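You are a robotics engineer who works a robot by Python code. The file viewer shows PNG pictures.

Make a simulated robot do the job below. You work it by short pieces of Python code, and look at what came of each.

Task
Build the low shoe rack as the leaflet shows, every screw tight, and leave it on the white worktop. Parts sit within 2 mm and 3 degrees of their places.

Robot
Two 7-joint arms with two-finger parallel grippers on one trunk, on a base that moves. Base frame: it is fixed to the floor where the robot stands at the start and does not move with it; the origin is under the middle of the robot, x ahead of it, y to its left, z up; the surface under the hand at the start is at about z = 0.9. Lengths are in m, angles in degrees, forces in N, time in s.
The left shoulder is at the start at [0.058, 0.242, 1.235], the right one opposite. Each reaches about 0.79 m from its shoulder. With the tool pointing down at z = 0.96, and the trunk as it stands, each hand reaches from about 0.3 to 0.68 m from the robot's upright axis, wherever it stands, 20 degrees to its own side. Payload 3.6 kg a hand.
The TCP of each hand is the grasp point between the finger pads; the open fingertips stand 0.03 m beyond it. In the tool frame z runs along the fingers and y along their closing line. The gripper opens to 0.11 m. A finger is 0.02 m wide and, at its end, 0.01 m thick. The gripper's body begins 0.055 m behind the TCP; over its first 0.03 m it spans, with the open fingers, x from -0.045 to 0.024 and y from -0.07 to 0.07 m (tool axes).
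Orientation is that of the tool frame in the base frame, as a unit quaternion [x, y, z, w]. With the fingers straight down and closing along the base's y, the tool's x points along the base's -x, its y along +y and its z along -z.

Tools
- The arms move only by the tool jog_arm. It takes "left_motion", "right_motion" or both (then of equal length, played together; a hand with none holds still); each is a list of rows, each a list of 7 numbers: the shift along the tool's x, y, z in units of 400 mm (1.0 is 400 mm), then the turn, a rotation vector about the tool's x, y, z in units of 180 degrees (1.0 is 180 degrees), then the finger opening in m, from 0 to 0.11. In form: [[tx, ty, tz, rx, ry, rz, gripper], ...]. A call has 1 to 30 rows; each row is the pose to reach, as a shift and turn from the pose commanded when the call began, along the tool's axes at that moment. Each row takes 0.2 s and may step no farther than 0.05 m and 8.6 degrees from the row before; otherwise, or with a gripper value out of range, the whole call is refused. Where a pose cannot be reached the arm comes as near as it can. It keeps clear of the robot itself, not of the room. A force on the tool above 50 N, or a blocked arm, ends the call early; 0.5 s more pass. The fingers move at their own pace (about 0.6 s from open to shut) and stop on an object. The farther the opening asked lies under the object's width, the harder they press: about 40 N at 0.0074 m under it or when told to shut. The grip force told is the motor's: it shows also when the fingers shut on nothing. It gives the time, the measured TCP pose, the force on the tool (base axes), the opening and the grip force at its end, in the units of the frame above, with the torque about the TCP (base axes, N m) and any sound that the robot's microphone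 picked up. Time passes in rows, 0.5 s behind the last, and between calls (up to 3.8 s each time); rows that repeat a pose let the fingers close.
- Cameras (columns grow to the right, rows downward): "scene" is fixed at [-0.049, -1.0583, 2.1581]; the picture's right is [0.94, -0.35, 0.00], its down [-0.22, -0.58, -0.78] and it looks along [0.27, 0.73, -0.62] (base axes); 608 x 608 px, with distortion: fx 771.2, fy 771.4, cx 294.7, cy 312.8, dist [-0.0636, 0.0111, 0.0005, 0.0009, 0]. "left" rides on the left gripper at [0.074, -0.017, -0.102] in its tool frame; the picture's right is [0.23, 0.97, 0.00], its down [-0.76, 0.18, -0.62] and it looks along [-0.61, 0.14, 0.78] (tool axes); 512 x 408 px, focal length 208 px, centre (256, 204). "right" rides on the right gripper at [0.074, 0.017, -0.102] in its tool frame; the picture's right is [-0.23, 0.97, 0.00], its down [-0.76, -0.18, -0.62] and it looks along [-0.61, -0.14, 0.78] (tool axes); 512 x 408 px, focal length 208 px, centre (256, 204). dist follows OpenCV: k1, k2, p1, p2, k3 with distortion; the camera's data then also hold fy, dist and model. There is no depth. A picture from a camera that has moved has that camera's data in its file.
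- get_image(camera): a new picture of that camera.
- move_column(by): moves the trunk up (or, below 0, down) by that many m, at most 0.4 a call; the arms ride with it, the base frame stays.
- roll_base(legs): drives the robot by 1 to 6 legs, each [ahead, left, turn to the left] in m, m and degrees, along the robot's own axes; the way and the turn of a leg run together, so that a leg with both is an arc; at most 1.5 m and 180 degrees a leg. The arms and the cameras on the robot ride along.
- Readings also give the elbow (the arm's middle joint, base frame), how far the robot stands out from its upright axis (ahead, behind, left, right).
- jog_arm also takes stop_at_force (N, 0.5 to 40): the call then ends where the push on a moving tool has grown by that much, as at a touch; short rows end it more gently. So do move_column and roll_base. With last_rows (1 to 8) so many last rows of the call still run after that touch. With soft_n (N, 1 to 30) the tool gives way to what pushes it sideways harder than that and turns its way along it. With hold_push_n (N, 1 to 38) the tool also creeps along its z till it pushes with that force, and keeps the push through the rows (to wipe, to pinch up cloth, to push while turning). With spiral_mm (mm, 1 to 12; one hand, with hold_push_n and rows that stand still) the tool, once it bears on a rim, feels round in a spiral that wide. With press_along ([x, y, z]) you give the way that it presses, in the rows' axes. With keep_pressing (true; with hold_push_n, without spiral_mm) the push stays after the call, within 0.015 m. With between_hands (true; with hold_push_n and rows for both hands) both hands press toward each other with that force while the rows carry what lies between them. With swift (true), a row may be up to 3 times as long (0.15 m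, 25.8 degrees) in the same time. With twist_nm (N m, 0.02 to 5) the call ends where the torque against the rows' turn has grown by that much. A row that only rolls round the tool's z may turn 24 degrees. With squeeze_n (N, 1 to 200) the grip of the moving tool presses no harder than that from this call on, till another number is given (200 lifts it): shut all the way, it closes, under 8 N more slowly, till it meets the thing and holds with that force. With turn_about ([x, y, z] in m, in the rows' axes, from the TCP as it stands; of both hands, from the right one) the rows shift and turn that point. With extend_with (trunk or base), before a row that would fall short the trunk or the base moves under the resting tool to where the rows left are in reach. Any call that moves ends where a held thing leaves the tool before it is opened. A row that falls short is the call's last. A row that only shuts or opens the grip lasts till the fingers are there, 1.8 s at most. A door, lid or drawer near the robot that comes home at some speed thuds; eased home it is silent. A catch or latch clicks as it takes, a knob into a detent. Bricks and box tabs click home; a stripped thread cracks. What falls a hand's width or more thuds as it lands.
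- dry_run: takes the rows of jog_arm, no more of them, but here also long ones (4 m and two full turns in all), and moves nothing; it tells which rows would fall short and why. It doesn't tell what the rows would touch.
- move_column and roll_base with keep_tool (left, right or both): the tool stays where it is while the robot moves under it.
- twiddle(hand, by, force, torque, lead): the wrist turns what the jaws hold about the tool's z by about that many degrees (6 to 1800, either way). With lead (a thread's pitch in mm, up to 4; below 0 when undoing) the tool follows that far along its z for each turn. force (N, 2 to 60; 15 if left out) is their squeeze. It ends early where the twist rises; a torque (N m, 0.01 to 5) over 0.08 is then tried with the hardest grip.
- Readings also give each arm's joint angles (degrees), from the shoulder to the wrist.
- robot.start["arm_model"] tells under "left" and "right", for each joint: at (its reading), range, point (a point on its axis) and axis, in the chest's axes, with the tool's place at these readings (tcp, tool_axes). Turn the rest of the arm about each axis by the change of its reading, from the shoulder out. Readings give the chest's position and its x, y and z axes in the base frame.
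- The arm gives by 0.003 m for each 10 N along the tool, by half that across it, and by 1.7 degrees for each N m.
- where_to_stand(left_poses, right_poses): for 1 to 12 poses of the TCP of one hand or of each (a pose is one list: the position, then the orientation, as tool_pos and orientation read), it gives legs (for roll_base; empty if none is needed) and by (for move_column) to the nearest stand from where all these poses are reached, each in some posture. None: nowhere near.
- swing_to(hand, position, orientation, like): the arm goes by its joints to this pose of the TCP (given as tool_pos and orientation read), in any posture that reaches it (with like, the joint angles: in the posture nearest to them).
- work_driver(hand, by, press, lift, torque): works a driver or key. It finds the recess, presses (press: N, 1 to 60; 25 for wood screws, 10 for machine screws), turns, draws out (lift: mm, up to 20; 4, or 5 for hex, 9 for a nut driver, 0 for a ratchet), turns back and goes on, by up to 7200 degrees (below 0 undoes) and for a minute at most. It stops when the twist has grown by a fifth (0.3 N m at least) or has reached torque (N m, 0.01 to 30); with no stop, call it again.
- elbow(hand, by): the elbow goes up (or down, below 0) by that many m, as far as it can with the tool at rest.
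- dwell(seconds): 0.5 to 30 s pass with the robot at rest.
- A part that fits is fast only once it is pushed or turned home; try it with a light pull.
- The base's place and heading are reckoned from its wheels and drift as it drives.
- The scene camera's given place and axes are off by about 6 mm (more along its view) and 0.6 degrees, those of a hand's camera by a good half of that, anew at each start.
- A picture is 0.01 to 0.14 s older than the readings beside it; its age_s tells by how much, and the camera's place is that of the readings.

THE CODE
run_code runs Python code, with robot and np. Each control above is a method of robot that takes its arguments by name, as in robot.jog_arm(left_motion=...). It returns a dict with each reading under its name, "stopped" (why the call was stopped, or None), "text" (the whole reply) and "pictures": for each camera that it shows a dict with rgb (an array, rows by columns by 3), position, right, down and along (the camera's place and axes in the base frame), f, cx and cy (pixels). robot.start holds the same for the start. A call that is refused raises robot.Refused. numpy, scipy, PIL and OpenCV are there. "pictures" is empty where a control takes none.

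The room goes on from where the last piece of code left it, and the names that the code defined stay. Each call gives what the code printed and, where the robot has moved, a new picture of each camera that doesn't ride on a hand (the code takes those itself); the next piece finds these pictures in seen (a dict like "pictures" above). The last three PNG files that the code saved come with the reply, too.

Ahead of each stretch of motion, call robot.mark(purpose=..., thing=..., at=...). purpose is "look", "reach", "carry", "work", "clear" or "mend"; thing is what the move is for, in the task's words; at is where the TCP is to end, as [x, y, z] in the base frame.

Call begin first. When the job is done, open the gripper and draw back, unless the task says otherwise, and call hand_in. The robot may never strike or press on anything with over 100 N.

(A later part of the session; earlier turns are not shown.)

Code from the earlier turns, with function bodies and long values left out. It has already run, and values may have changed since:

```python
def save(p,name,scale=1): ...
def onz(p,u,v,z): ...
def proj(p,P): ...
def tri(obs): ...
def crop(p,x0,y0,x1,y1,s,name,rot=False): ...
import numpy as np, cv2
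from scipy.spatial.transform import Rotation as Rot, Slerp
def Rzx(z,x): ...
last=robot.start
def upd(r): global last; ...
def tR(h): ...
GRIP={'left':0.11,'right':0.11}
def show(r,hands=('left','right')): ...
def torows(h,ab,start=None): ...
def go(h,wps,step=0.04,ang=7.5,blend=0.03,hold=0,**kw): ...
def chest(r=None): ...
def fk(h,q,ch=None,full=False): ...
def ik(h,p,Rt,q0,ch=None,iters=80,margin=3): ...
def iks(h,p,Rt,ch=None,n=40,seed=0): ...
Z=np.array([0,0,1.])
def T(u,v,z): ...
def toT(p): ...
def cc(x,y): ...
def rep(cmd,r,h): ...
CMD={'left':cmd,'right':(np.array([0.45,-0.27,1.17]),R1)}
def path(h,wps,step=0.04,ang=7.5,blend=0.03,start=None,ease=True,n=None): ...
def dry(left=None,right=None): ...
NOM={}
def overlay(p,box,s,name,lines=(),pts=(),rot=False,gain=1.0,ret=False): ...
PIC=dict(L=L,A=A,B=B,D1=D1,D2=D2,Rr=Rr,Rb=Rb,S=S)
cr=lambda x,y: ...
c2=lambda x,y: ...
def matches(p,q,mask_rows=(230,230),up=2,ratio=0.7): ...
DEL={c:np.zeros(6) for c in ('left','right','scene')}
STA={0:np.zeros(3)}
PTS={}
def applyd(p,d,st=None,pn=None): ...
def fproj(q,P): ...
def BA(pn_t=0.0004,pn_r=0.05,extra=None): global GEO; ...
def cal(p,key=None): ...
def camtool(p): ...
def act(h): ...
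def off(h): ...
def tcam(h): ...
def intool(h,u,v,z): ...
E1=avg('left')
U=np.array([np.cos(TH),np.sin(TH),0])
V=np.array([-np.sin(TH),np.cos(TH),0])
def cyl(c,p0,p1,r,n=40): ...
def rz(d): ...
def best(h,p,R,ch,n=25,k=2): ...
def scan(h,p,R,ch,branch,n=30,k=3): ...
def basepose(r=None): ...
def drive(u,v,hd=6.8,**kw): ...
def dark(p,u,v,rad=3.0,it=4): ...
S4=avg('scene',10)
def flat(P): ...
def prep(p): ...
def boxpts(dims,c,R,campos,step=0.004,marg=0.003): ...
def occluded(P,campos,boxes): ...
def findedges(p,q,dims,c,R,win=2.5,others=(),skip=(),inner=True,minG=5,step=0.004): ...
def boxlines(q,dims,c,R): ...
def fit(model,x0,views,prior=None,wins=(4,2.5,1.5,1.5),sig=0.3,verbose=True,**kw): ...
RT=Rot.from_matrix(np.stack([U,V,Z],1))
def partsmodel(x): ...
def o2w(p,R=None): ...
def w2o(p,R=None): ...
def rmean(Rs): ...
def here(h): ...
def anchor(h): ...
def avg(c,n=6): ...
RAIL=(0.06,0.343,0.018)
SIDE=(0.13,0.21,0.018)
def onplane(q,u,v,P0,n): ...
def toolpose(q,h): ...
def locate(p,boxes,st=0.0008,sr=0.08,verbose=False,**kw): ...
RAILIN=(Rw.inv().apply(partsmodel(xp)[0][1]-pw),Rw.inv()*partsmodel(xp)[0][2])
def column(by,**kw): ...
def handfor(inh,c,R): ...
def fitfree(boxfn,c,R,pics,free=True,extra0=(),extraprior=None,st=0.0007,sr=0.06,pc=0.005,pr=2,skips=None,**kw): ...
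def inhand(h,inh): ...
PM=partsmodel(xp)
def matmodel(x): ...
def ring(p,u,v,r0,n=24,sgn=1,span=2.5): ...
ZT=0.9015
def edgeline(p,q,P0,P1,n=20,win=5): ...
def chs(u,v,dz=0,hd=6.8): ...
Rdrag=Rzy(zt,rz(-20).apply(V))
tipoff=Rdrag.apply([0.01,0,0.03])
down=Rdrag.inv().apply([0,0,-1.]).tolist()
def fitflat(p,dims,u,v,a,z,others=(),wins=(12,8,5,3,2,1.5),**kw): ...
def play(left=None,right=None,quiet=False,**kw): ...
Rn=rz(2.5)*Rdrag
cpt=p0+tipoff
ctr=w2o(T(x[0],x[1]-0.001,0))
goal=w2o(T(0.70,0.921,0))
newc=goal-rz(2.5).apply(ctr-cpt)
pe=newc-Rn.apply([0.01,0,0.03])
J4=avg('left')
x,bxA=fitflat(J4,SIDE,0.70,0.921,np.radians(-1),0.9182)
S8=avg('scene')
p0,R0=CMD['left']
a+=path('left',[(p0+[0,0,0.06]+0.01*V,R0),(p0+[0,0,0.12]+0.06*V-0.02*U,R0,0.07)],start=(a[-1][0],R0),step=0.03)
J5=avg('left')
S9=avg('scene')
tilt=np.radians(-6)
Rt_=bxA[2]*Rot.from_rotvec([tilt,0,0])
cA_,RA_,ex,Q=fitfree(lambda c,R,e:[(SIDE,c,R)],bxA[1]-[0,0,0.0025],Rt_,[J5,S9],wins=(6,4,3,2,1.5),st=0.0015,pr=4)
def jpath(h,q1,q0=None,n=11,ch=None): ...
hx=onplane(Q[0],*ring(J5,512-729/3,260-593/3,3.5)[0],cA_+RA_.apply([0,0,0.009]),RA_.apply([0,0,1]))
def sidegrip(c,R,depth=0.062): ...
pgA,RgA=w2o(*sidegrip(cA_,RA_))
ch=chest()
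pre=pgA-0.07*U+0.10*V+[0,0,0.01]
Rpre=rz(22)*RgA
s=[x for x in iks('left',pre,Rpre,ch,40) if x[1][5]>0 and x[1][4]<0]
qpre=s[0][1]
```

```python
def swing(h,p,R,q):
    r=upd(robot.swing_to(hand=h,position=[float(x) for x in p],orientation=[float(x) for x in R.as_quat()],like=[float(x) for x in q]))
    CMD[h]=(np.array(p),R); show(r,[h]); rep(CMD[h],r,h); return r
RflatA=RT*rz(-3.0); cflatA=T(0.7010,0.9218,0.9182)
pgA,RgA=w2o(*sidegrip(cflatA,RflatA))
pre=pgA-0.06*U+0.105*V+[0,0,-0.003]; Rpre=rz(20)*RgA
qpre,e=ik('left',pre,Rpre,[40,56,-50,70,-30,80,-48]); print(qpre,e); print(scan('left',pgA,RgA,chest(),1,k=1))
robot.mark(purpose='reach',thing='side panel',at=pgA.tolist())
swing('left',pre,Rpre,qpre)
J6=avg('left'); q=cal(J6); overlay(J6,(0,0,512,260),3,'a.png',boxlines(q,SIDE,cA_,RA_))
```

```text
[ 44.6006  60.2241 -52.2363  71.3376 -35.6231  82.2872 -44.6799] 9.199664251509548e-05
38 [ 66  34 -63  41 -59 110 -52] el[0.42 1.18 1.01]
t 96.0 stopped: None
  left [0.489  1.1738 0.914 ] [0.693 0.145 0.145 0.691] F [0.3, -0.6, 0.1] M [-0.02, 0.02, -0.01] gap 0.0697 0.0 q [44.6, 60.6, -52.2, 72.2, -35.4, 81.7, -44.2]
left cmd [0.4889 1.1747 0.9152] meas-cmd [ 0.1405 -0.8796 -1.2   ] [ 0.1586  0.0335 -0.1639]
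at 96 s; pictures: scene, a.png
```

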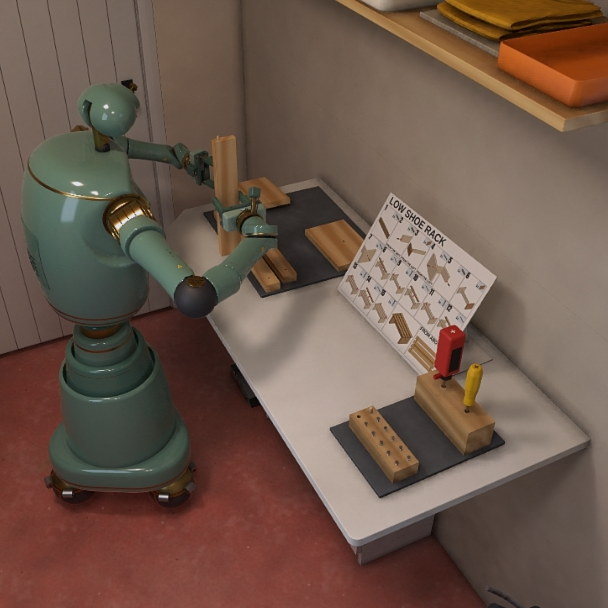

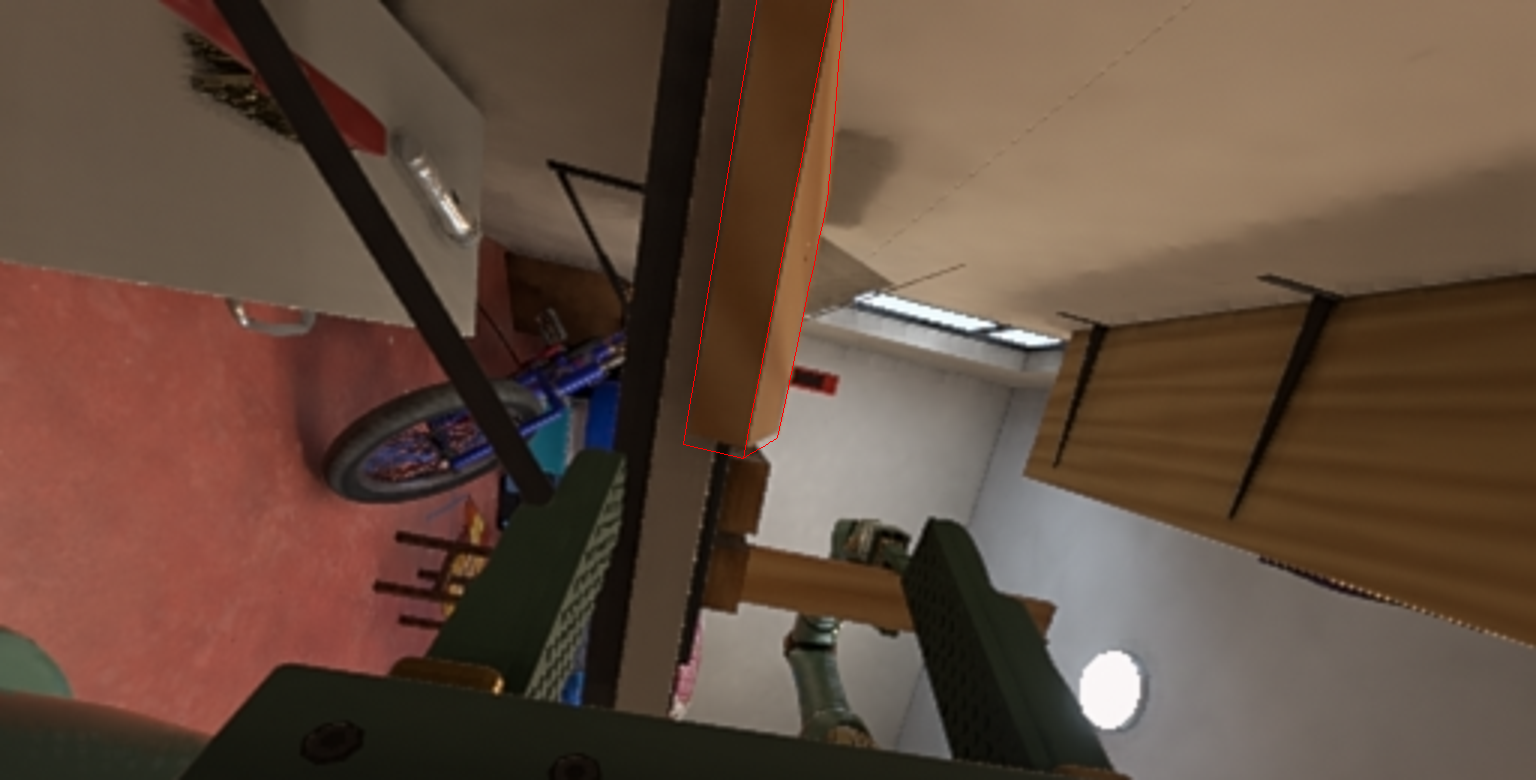

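```python
a=path('left',[(pgA+0.035*V-0.008*U,RgA,0.085),(pgA,RgA,0.085)],step=0.02,ang=5)
r=dry(left=a)
if 'every row' in r['text']:
    play(left=a)
    J7=avg('left'); q=locate(J7,[(SIDE,cA_,RA_)],st=0.002); pw,Rw=toolpose(q,'left'); print(toT(pw),toT(o2w(pgA)))
    overlay(J7,(0,0,512,260),3,'a.png',boxlines(q,SIDE,cA_,RA_))
```

```text
every row is in reach
t 98.2 stopped: None
  left [0.5591 1.0773 0.9181] [0.707 0.025 0.023 0.706] F [-0.5, 0.5, -0.9] M [-0.02, 0.0, -0.01] gap 0.0849 0.1 q [65.9, 34.8, -63.7, 42.8, -57.2, 108.2, -51.2]
  | left joints allow a turn about the tool's z of: [120.0, -240.0]
left cmd [0.5609 1.0775 0.9182] meas-cmd [-1.7699 -0.2225 -0.1   ] [0.0756 0.1647 0.0585]
  pose fix [ 0.0028  0.1927 -0.6508] [-0.0166 -0.0005  0.0007]
[0.6827 0.9958 0.9166] [0.6829 0.9959 0.9182]
at 98 s; pictures: scene, a.png
```

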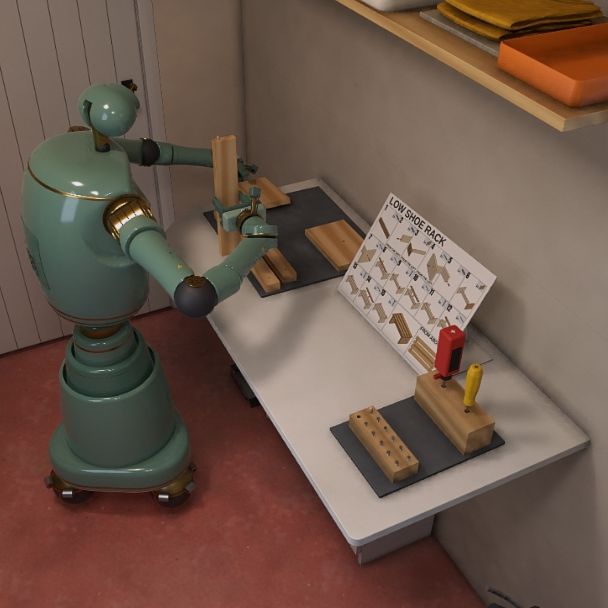

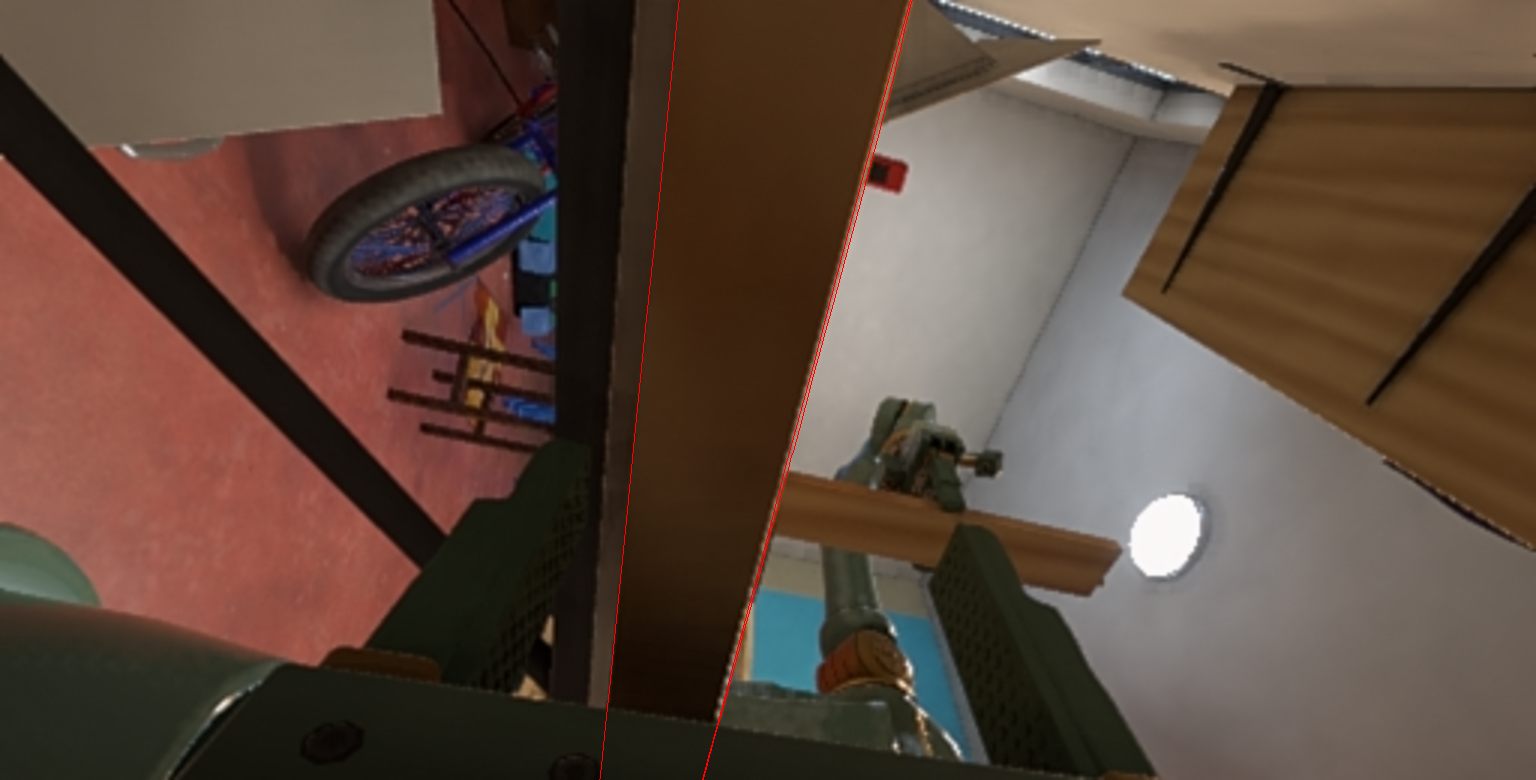

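```python
a=[(pgA+[0,0,0.0015],RgA,g) for g in (0.065,0.055,0.045,0.036,0.028,0.02,0.012,0.0,0.0)]
play(left=a)
robot.mark(purpose='carry',thing='side panel',at=(pgA+[0,0,0.1]).tolist())
go('left',[(pgA+[0,0,0.02],RgA),(pgA+[0,0,0.075]-0.03*U,RgA)],step=0.015)
J8=avg('left'); S10=avg('scene'); J9=avg('right')
SIDEIN=(np.array([0.022,0,0.073]),Rot.from_matrix(np.array([[1,0,0],[0,0,1],[0,-1,0.]])))
c,R=inhand('left',SIDEIN); print(toT(R.as_matrix().T))
overlay(J8,(0,0,512,260),3,'a.png',boxlines(cal(J8),SIDE,c,R),gain=1.3); overlay(S10,(200,130,340,230),9,'b.png',boxlines(cal(S10),SIDE,c,R)); overlay(J9,(200,0,512,260),4,'c.png',boxlines(cal(J9),SIDE,c,R))
```

```text
t 100.6 stopped: None
  left [0.5586 1.0793 0.9182] [0.709 0.024 0.022 0.705] F [0.4, -0.6, 0.3] M [0.04, -0.03, 0.0] gap 0.0177 39.6 q [66.0, 35.0, -63.7, 43.0, -57.3, 108.2, -51.0]
  | left joints allow a turn about the tool's z of: [120.0, -240.0]
left cmd [0.5609 1.0775 0.9197] meas-cmd [-2.2699  1.7775 -1.5   ] [ 0.3184  0.1727 -0.1062]
t 102.4 stopped: None
  left [0.5305 1.0743 0.9934] [0.708 0.025 0.025 0.706] F [-0.1, 0.0, -2.8] M [0.21, 0.08, 0.0] gap 0.0177 40.4 q [63.9, 47.5, -57.7, 69.0, -50.5, 93.3, -32.9]
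  | left joints allow a turn about the tool's z of: [140.0, -240.0]
left cmd [0.5311 1.074  0.9932] meas-cmd [-0.5809  0.3296  0.2   ] [0.1619 0.0054 0.2176]
[[ 0.9987 -0.0503  0.0008]
 [ 0.0503  0.9987  0.0032]
 [-0.001  -0.0032  1.    ]]
at 102 s; pictures: scene, a.png, b.png, c.png
```

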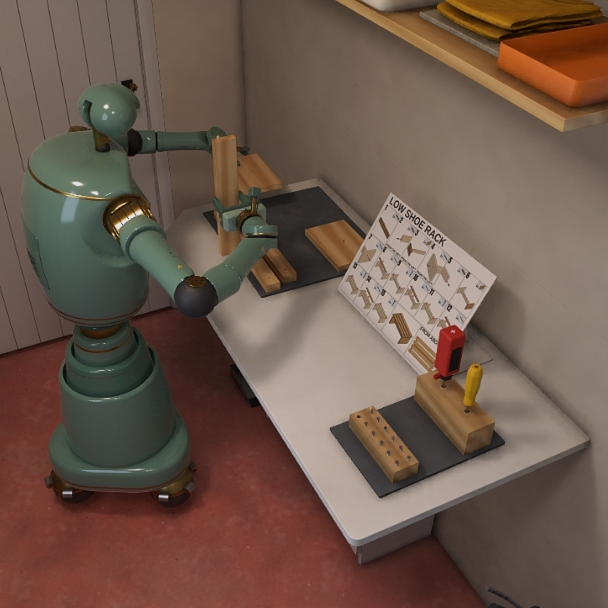

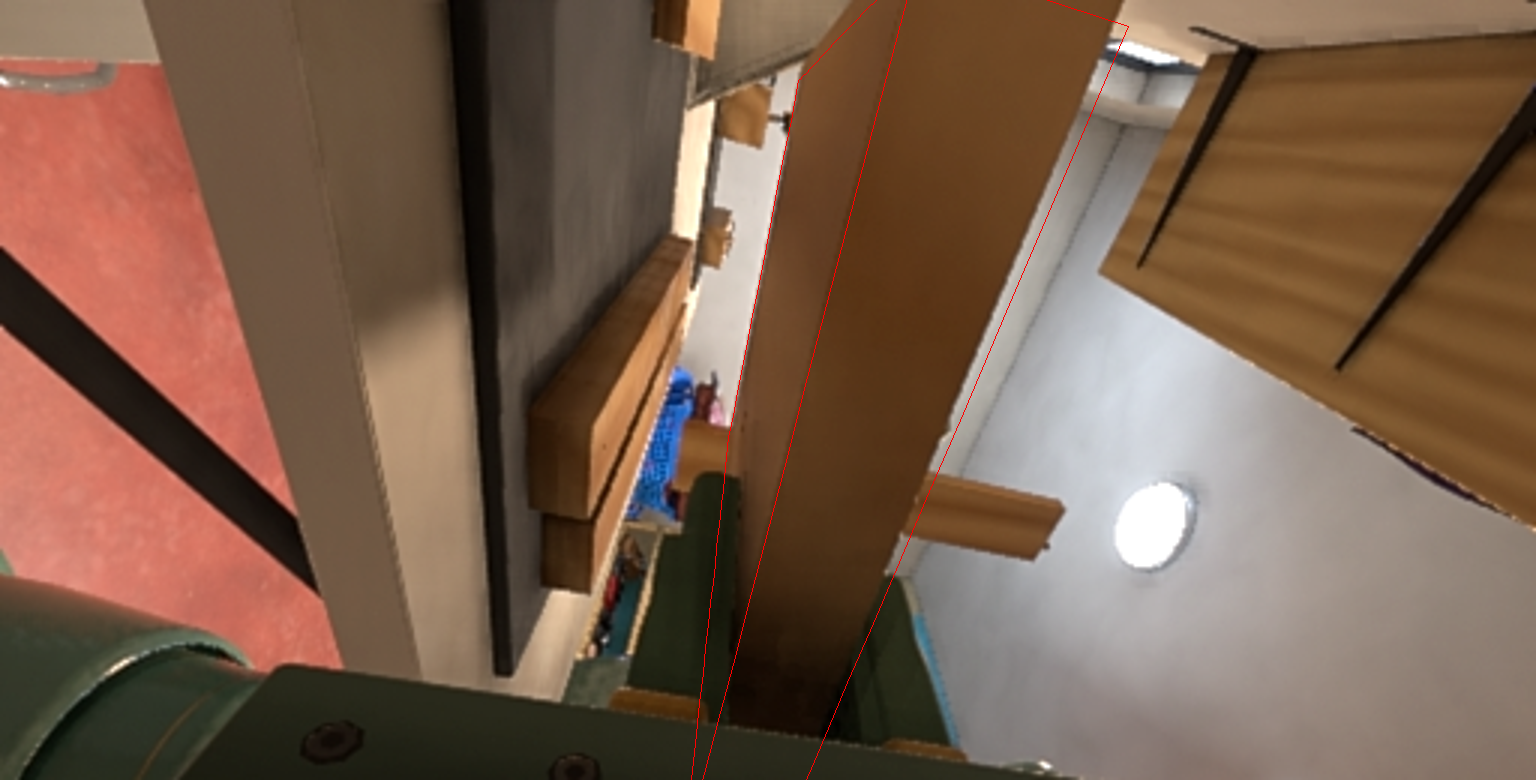

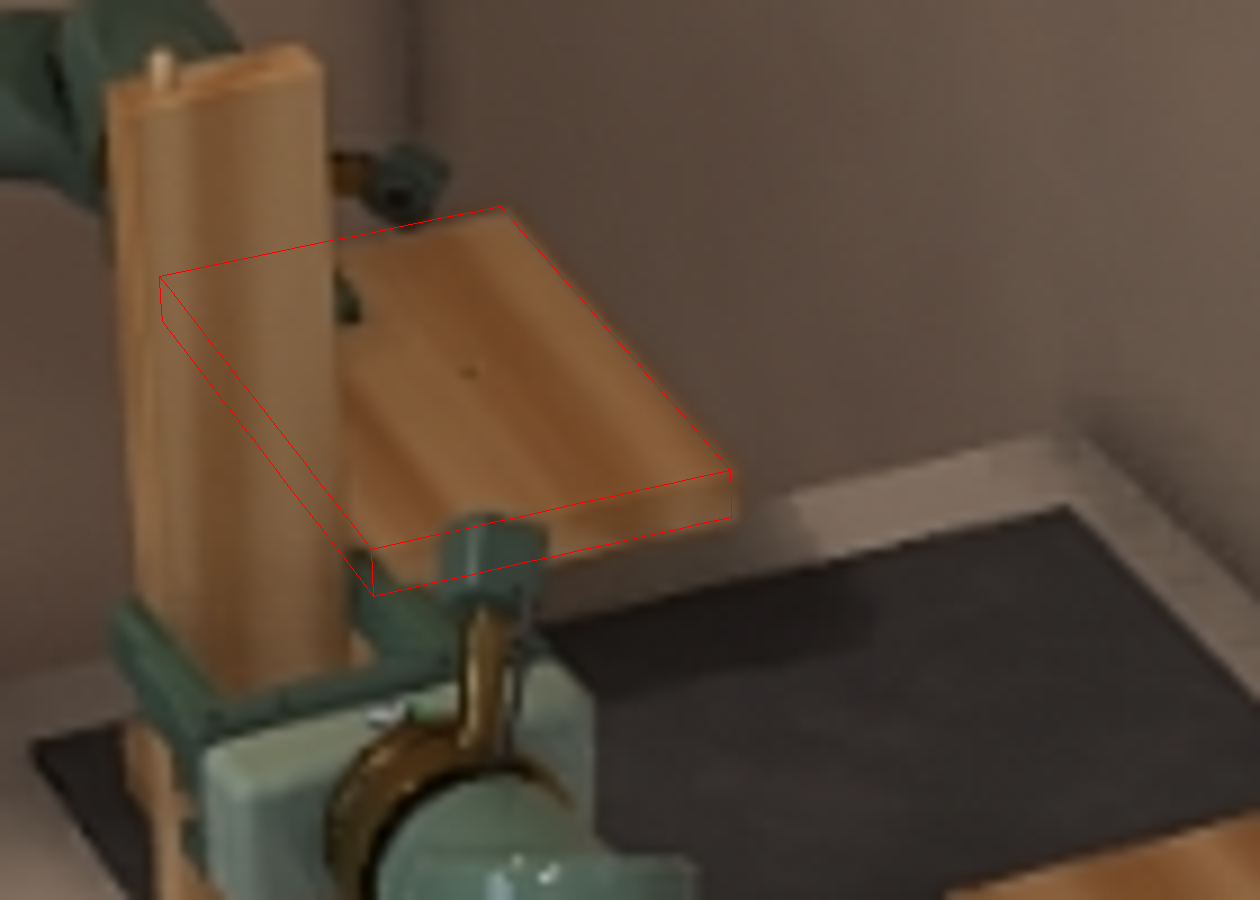

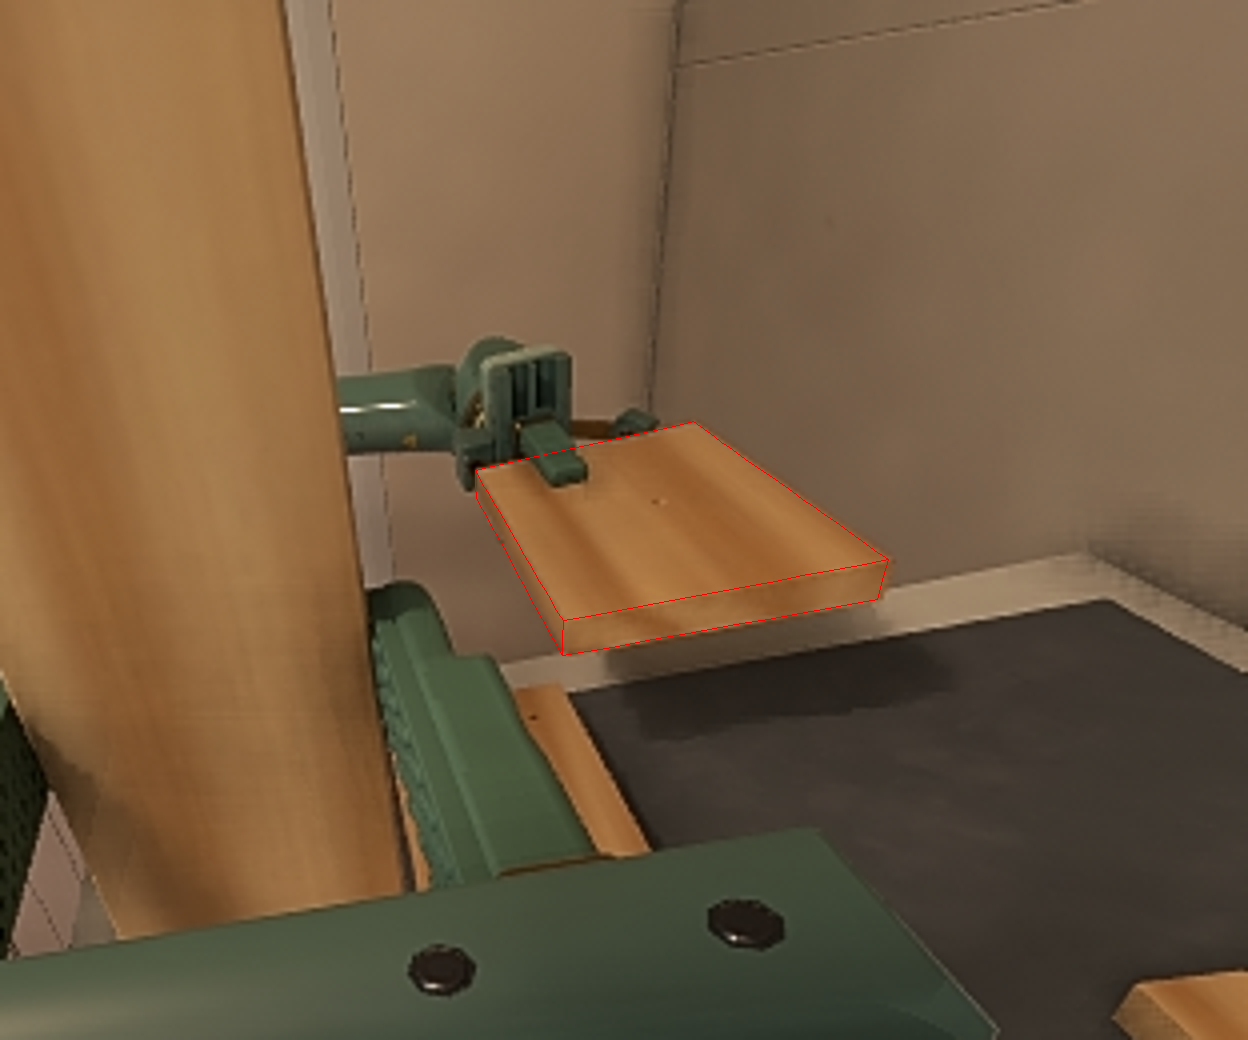

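```python
cS=cal(S4)
print('shelf corner',[ (toT(X),r) for X,r in [tri([(cS,563,131),(cal(J7),1123/3,293/3),(cal(J6),1026/3,474/3),(cal(J8),1098/3,271/3)])]])
X=tri([(cS,563,131),(cal(J7),1123/3,293/3),(cal(J6),1026/3,474/3)])[0]
print(toT(onz(cal(J7),1536/3,551/3,X[2])),toT(onz(cal(J7),1367/3,403/3,X[2]-0.005)))
print('driver top',[(toT(X),r) for X,r in [tri([(cS,*cc(797,128)),(cal(J7),907/3,175/3),(cal(J6),838/3,383/3)])]])
print('stand hole',[(toT(X),r) for X,r in [tri([(cS,*cc(741,457)),(cal(E1,'E1'),117,209)])]],[(toT(X),r) for X,r in [tri([(cS,*cc(882,605)),(cal(E1,'E1'),78,206.5)])]])
print('yellow top',[(toT(X),r) for X,r in [tri([(cS,*cc(939,340)),(cal(E1,'E1'),35.5,250)])]])
crop(S4,405,315,505,440,9,'a.png'); crop(E1,20,165,170,265,8,'b.png',True)
```

```text
shelf corner [(array([ 0.5665, -0.378 ,  1.7166]), [array([ 0., -0.]), array([0. , 0.3]), array([-0.5, -0.2]), array([ 0.6, -0. ])])]
[0.5769 0.5814 1.7175] [0.6133 0.3094 1.7125]
driver top [(array([ 0.6764, -0.1128,  1.1323]), [array([ 1.2, -1.5]), array([-0.6,  0.6]), array([-0.2,  0. ])])]
stand hole [(array([ 0.6663, -0.1215,  0.9819]), [array([ 0.1, -0.1]), array([-0. , -0.1])])] [(array([ 0.6665, -0.2062,  0.9829]), [array([ 0.1, -0.1]), array([-0. , -0.2])])]
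yellow top [(array([ 0.6695, -0.2038,  1.1054]), [array([-0.2,  0.3]), array([0. , 0.4])])]
at 102 s; pictures: a.png, b.png
```

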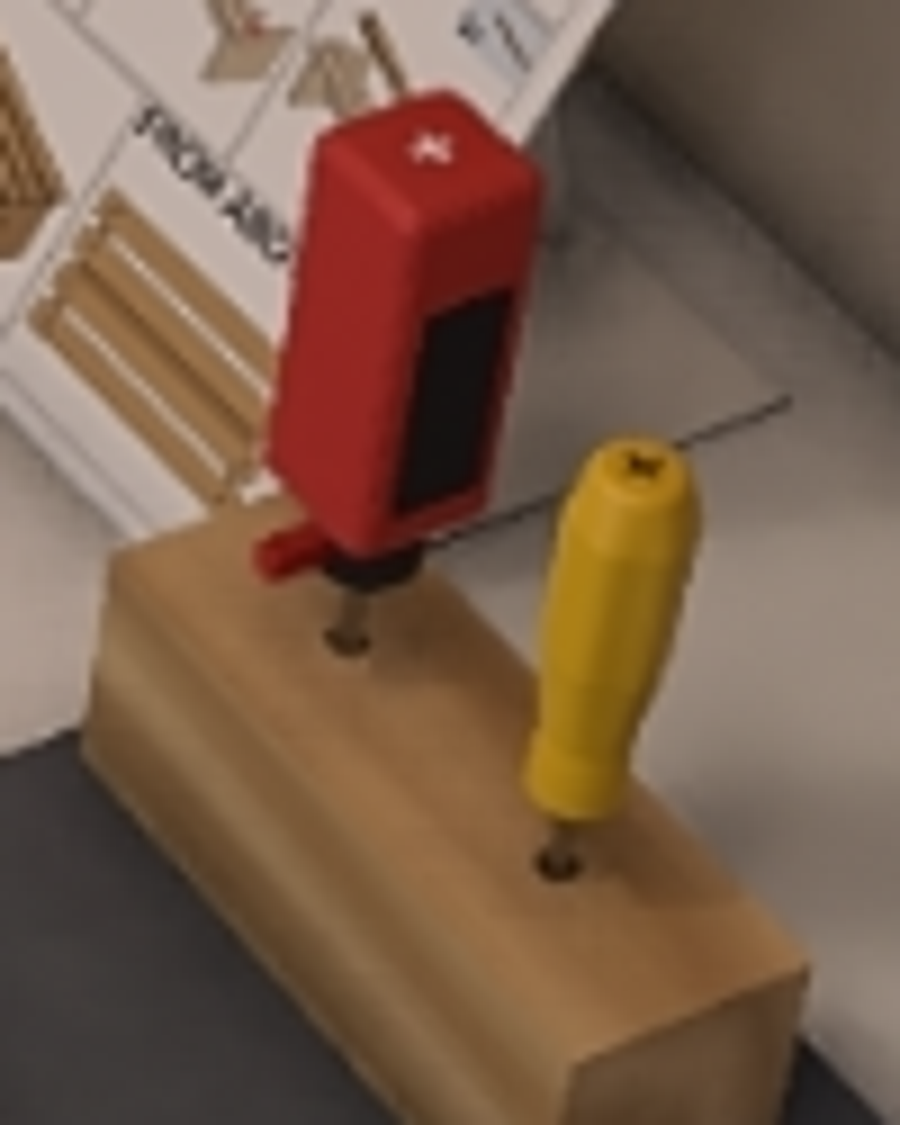

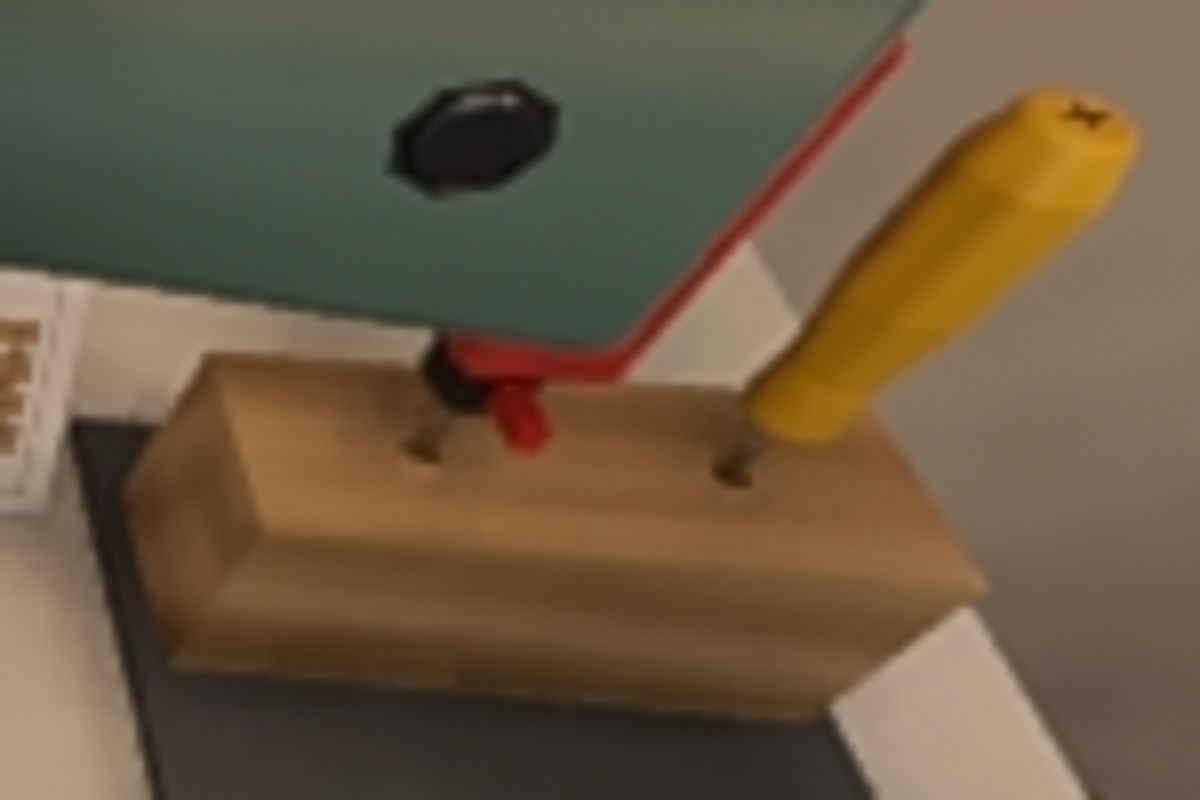

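```python
def dirv(a): return rz(a).apply(U)
chM=chs(0.085,0.19,0.13); X0=T(0.485,0.19,0); psi=-35
def railR(psi): return Rot.from_matrix(np.stack([dirv(psi),Z,dirv(psi-90)],1))
def sideR(psi): return RT*rz(psi)
ph,Rh2=handfor(RAILIN,X0+[0,0,ZT+0.1715],railR(psi))
print('hold',scan('right',ph,Rh2,chM,1,k=2))
pl,Rl=handfor(SIDEIN,X0+0.007*dirv(psi)+[0,0,1.27],sideR(psi))
print('place',scan('left',pl,Rl,chM,1,k=2))
print('press',scan('left',X0+[0,0,1.30],Rzx(-Z,-dirv(psi)),chM,1,k=2),'\n  ',scan('left',X0+[0,0,1.30],Rzx(-Z,-dirv(psi)),chM,-1,k=1))
for br in (1,-1):
    print('lhold',br,scan('left',X0-0.005*dirv(psi)+[0,0,1.158],Rzx(dirv(psi),-Z),chM,br,k=2))
    print('lhold pre',br,scan('left',X0-0.075*dirv(psi)+[0,0,1.158],Rzx(dirv(psi),-Z),chM,br,k=2))
    print('flipped',br,scan('left',X0-0.005*dirv(psi)+[0,0,1.006],Rzx(dirv(psi),Z),chM,br,k=2))
for yaw in (0,45,90):
    print('drv',yaw,scan('right',T(0.667,-0.12,1.085),Rzx(-Z,-dirv(yaw)),chM,1,k=1),'| up',scan('right',T(0.667,-0.12,1.17),Rzx(-Z,-dirv(yaw)),chM,1,k=1))
    print('screw',yaw,scan('right',X0+0.015*dirv(psi)+[0,0,1.46],Rzx(-Z,-dirv(yaw)),chM,1,k=1),'| pick',scan('right',T(0.47,-0.12,1.10),Rzx(-Z,-dirv(yaw)),chM,1,k=1))
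```

```text
hold 32 [ 34  43 -81 112  87  23 123] el[ 0.26 -0.24  1.16] || 32 [  11   34  -51  112  -45    2 -107] el[ 0.18 -0.21  1.1 ]
place 56 [ 79  34 -86  74 -40 101 -38] el[0.39 0.58 1.31] || 55 [ 71  32 -72  74 -52 104 -31] el[0.38 0.57 1.27]
press 6 [  91    8  -65   93 -154  153  166] el[0.43 0.45 1.37] || 4 [  92    8  -66   93 -151  150  168] el[0.43 0.45 1.37] 
   11 [  92    8  -67   93  152 -149  111] el[0.43 0.45 1.38]
lhold 1 16 [  77   28 -122  127  111   90  -95] el[0.39 0.56 1.28] || 16 [  29   33  -71  127  125   52 -120] el[0.25 0.58 1.12]
lhold pre 1 6 [ -26   -2  -20  138 -153   36  127] el[-0.    0.41  1.08] || 6 [ -30  -15  -15  138 -145   46  106] el[-0.01  0.35  1.1 ]
flipped 1 35 [  48   27 -111   99   92   73  101] el[0.32 0.55 1.16] || 22 [ -6  11 -36  99  31   6 150] el[0.1  0.47 1.06]
lhold -1 16 [ 30  34 -73 127 -28 -53  89] el[0.26 0.58 1.13] || 16 [ 30  34 -72 127 -28 -53  89] el[0.25 0.58 1.13]
lhold pre -1 6 [-29 -13 -15 138  57 -45 -48] el[-0.01  0.35  1.09] || 6 [  47   44 -100  138  -33  -73  113] el[0.29 0.63 1.19]
flipped -1 45 [  7  23 -57  99 -86 -26 -63] el[0.16 0.53 1.07] || 43 [  3  20 -51  99 -93 -20 -63] el[0.14 0.52 1.07]
drv 0 21 [ 58  -2  20  55 109 138 112] el[ 0.39 -0.05  1.21] | up 11 [  80   33  -65   59 -152  124  158] el[ 0.39 -0.2   1.32]
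screw 0 10 [ 131    7  -94   69 -101  131 -162] el[ 0.36 -0.06  1.56] | pick 7 [  64   65  -71  117 -138  108 -165] el[ 0.26 -0.32  1.3 ]
drv 45 17 [ 60  -6  29  55 102 135  65] el[ 0.4  -0.03  1.22] | up 10 [ 68  -8  32  59  79 153  46] el[ 0.41 -0.02  1.26]
screw 45 6 [ 157   -7 -140   69  -45  106  141] el[0.27 0.   1.64] | pick 5 [  41   57  -41  117 -159  130  134] el[ 0.25 -0.3   1.23]
drv 90 20 [ 58  -2  20  55 109 138  22] el[ 0.39 -0.05  1.21] | up 15 [  81   33  -67   59 -149  123   70] el[ 0.39 -0.2   1.32]
screw 90 6 [ 119    5  -73   69 -138  157   95] el[ 0.4  -0.05  1.51] | pick 12 [-53 130  29 117 -99  61 126] el[ 0.31 -0.28  1.47]
at 102 s; pictures: none, as the robot has not moved
```

```python
c,R=inhand('left',SIDEIN)
c,R,ex,Q=fitfree(lambda c,R,e:[(SIDE,c,R)],c,R,[J8,J9,S10],wins=(7,5,3,2,1.5),st=0.001)
pw,Rw=toolpose(Q[0],'left'); SIDEIN1=(Rw.inv().apply(c-pw),Rw.inv()*R); print(SIDEIN1[0]*1000,np.degrees((SIDEIN1[1]*SIDEIN[1].inv()).as_rotvec()))
robot.mark(purpose='carry',thing='side panel',at=T(0.53,0.25,1.29).tolist())
column(0.21,keep_tool='right')
tgt=toT(w2o(T(0.085,0.19,0)))
drive(tgt[0],tgt[1],6.8)
ST=2; STA[2]=STA[1].copy()
K1=avg('left'); K2=avg('right'); S11=avg('scene'); save(K1,'a.png',2); save(K2,'b.png',2)
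```

```text
view 0 box 0 e0:30:-0.13 e2:13:+0.22 e3:17:+0.03 e4:13:-0.28 e6:33:-0.06
  view 1 box 0 e0:32:+0.00 e1:32:-0.09 e3:12:-0.01 e4:32:-0.45 e5:51:+0.51 e7:52:+0.04 e8:2:+0.57 e9:4:-0.03 e10:3:+0.03
  view 2 box 0 e0:16:+0.03 e1:21:-0.04 e3:15:-0.15 e4:8:-0.18 e5:8:+0.24 e7:52:-0.11 e9:4:+0.94 e10:4:+0.14
 shift(uvz) [ 1.3446 -2.7889  0.0557] rot [0.0897 0.1488 0.447 ] extra [] sd [1.34 1.52 0.78] [0.08 0.12 0.14]
   pn [-2.    1.06  0.  ] [ 0.016  0.01  -0.141]
   pn [ 0.61 -0.87 -0.1 ] [-0.029 -0.022 -0.005]
   pn [0.62 0.19 0.39] [ 0.004 -0.003  0.001]
[24.6305  0.2861 77.407 ] [ 0.0537  0.6373 -0.1662]
t 106.1 stopped: None
  left [0.5311 1.0732 1.2009] [0.708 0.025 0.025 0.706] F [0.7, 0.1, -2.3] M [0.15, 0.05, -0.04] gap 0.0177 39.8 q [62.3, 35.6, -56.6, 46.7, -61.4, 107.2, -40.1]
  right [0.3992 0.6406 1.1248] [-0.47  -0.53  -0.466  0.53 ] F [-0.3, 0.4, -1.4] M [-0.03, -0.03, 0.03] gap 0.0599 40.3 q [20.8, 61.3, -44.0, 100.6, -42.8, 70.5, -126.2]
[0.0308, 0.7915, 1.3654] [0.9904, 0.134, -0.0353] [-0.48, 0.283]
left cmd [0.5311 1.074  1.2032] meas-cmd [ 0.0191 -0.7704 -2.3   ] [0.1619 0.0054 0.2176]
right cmd [0.399  0.6393 1.125 ] meas-cmd [ 0.1947  1.2985 -0.2   ] [-0.122   0.0231  0.1945]
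t 110.6 stopped: None
  left [0.5852 0.4644 1.2028] [0.708 0.015 0.016 0.706] F [-0.4, 0.1, -3.2] M [0.18, 0.05, -0.04] gap 0.0177 40.2 q [62.3, 35.7, -56.6, 46.8, -61.4, 107.1, -40.0]
  right [0.4453 0.0331 1.1241] [-0.477 -0.524 -0.473  0.524] F [0.4, 0.1, -1.8] M [-0.04, 0.0, -0.05] gap 0.0599 40.3 q [20.8, 61.5, -43.9, 100.7, -42.7, 70.5, -126.2]
base [0.0848 0.1814 0.    ] 6.5 [0.0782, 0.1929, 1.3669] [0.9931, 0.1115, -0.0354]
left cmd [0.5821 0.4629 1.2032] meas-cmd [ 3.0952  1.5474 -0.4   ] [ 0.1639 -0.0773 -0.1209]
right cmd [0.441 0.031 1.125] meas-cmd [ 4.3448  2.055  -0.9   ] [-0.1242  0.0228 -0.0992]
at 111 s; pictures: scene, a.png, b.png
```

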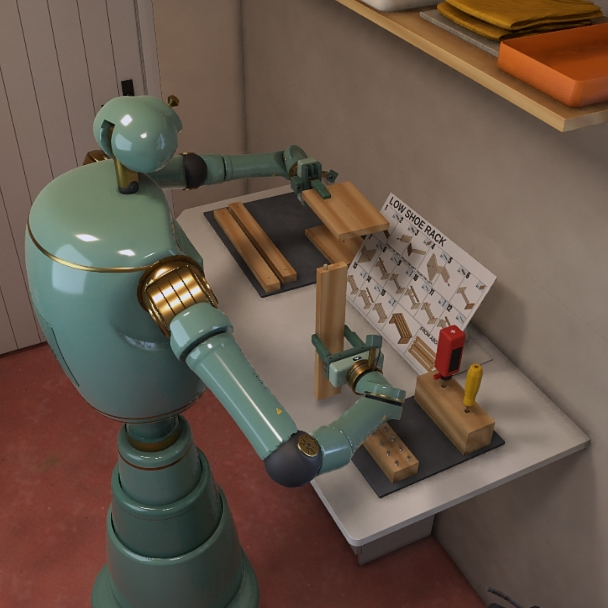

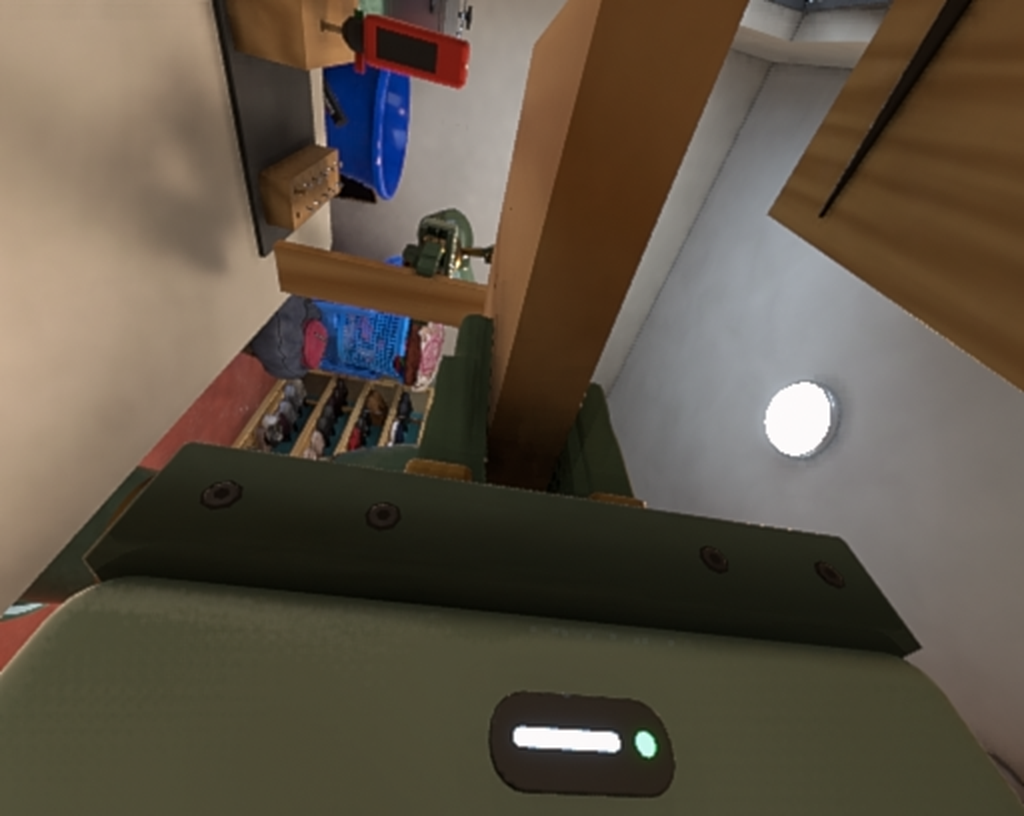

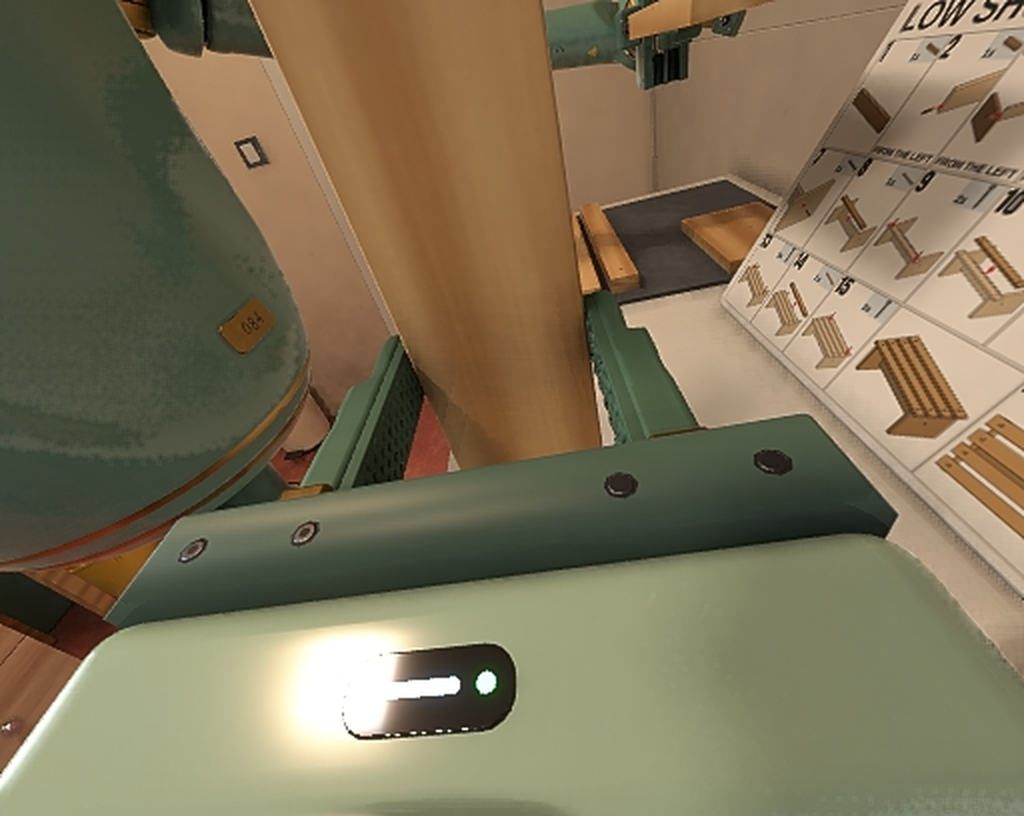

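```python
anchor('left');anchor('right')
kc=(PTS['kBL']+PTS['kFR']+PTS['kBR']+PTS['kFL'])/4
BLOCK=((0.06,0.18,kc[2]-0.9092),np.array([kc[0],kc[1],(kc[2]+0.9092)/2]),RT)
# stand block
def standmodel(x): return [((x[0],x[1],x[2]),T(x[3],x[4],0.9092+x[2]/2),RT*Rot.from_rotvec([0,0,x[5]]))]
xs_,sd=fit(standmodel,[0.07,0.18,0.072,0.667,-0.165,0],[(PIC[k],cal(PIC[k],k)) for k in ('S4','E1','Rr','D1')],wins=(6,4,3,2,1.5),verbose=False); print('stand',xs_)
STAND=standmodel(xs_)[0]
STATIC=[PM[2],PM[3],PM[4],BLOCK,STAND]
def fitstation(pics,boxes,s0,wins=(8,5,3,2,1.5),held=()):
    views=[(p,(lambda x,p=p,i=i: applyd(p,DEL[p['cam']],x[:3],x[3+6*i:9+6*i])),only) for i,(p,only) in enumerate(pics)]
    def prior(x):
        y=x[3:].reshape(-1,6); return np.r_[(x[:3]-s0)/[0.02,0.02,0.03],y[:,:3].ravel()/0.001,y[:,3:].ravel()/np.radians(0.08)]
    x,sd=fit(lambda x:list(boxes)+list(held),np.r_[s0,np.zeros(6*len(pics))],views,prior=prior,wins=wins)
    print('station',x[:2]*1000,np.degrees(x[2]),'sd',sd[:2]*1000,np.degrees(sd[2]),'pn',np.round(x[3:].reshape(-1,6)[:,:3]*1000,1).tolist()); return x[:3]
held=[(RAIL,*inhand('right',RAILIN)),(SIDE,*inhand('left',SIDEIN1))]
STA[2]=fitstation([(K1,[3,4]),(K2,[0,2])],STATIC,STA[1],held=held)
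held=[(RAIL,*inhand('right',RAILIN)),(SIDE,*inhand('left',SIDEIN1))]
overlay(K1,(100,0,300,180),6,'a.png',[l for b in STATIC[3:]+held for l in boxlines(cal(K1),*b)],proj(cal(K1),[held[1][1]+held[1][2].apply([x,0,-0.009]) for x in (0.008,-0.022)]),gain=1.4)
overlay(K2,(270,0,420,170),7,'b.png',[l for b in STATIC[:3]+held for l in boxlines(cal(K2),*b)])
overlay(S11,(280,160,410,410),5,'c.png',[l for b in held for l in boxlines(cal(S11),*b)])
```

```text
stand [ 0.0693  0.1891  0.071   0.6668 -0.1637 -0.003 ]
  view 0 box 3 e1:2:-0.65 e2:15:+0.28 e3:5:+0.70 e5:44:+0.03 e6:37:+0.53 e7:41:-0.04 e9:2:-0.48 e10:2:+0.36
  view 0 box 4 e1:3:+0.22 e2:7:-0.14 e3:8:+0.22 e5:20:+0.19 e9:15:+0.97
  view 1 box 0 e0:12:+0.02 e1:9:-0.18 e3:31:+0.15 e4:51:+0.33 e5:50:+0.66 e7:39:+0.02 e8:2:-0.96 e9:4:+0.15 e10:4:-0.79
  view 1 box 2 e0:1:+0.75 e1:10:+0.63 e3:5:-1.02 e4:41:+1.26 e7:97:-0.88 e8:2:-0.15 e10:6:-0.73
station [-2.0294 -7.5274] 0.6748247200722509 sd [ 2.5443 19.9207] 0.21352081860229633 pn [[-1.3, -35.0, -1.3], [1.3, 30.9, -14.8]]
at 111 s; pictures: a.png, b.png, c.png
```

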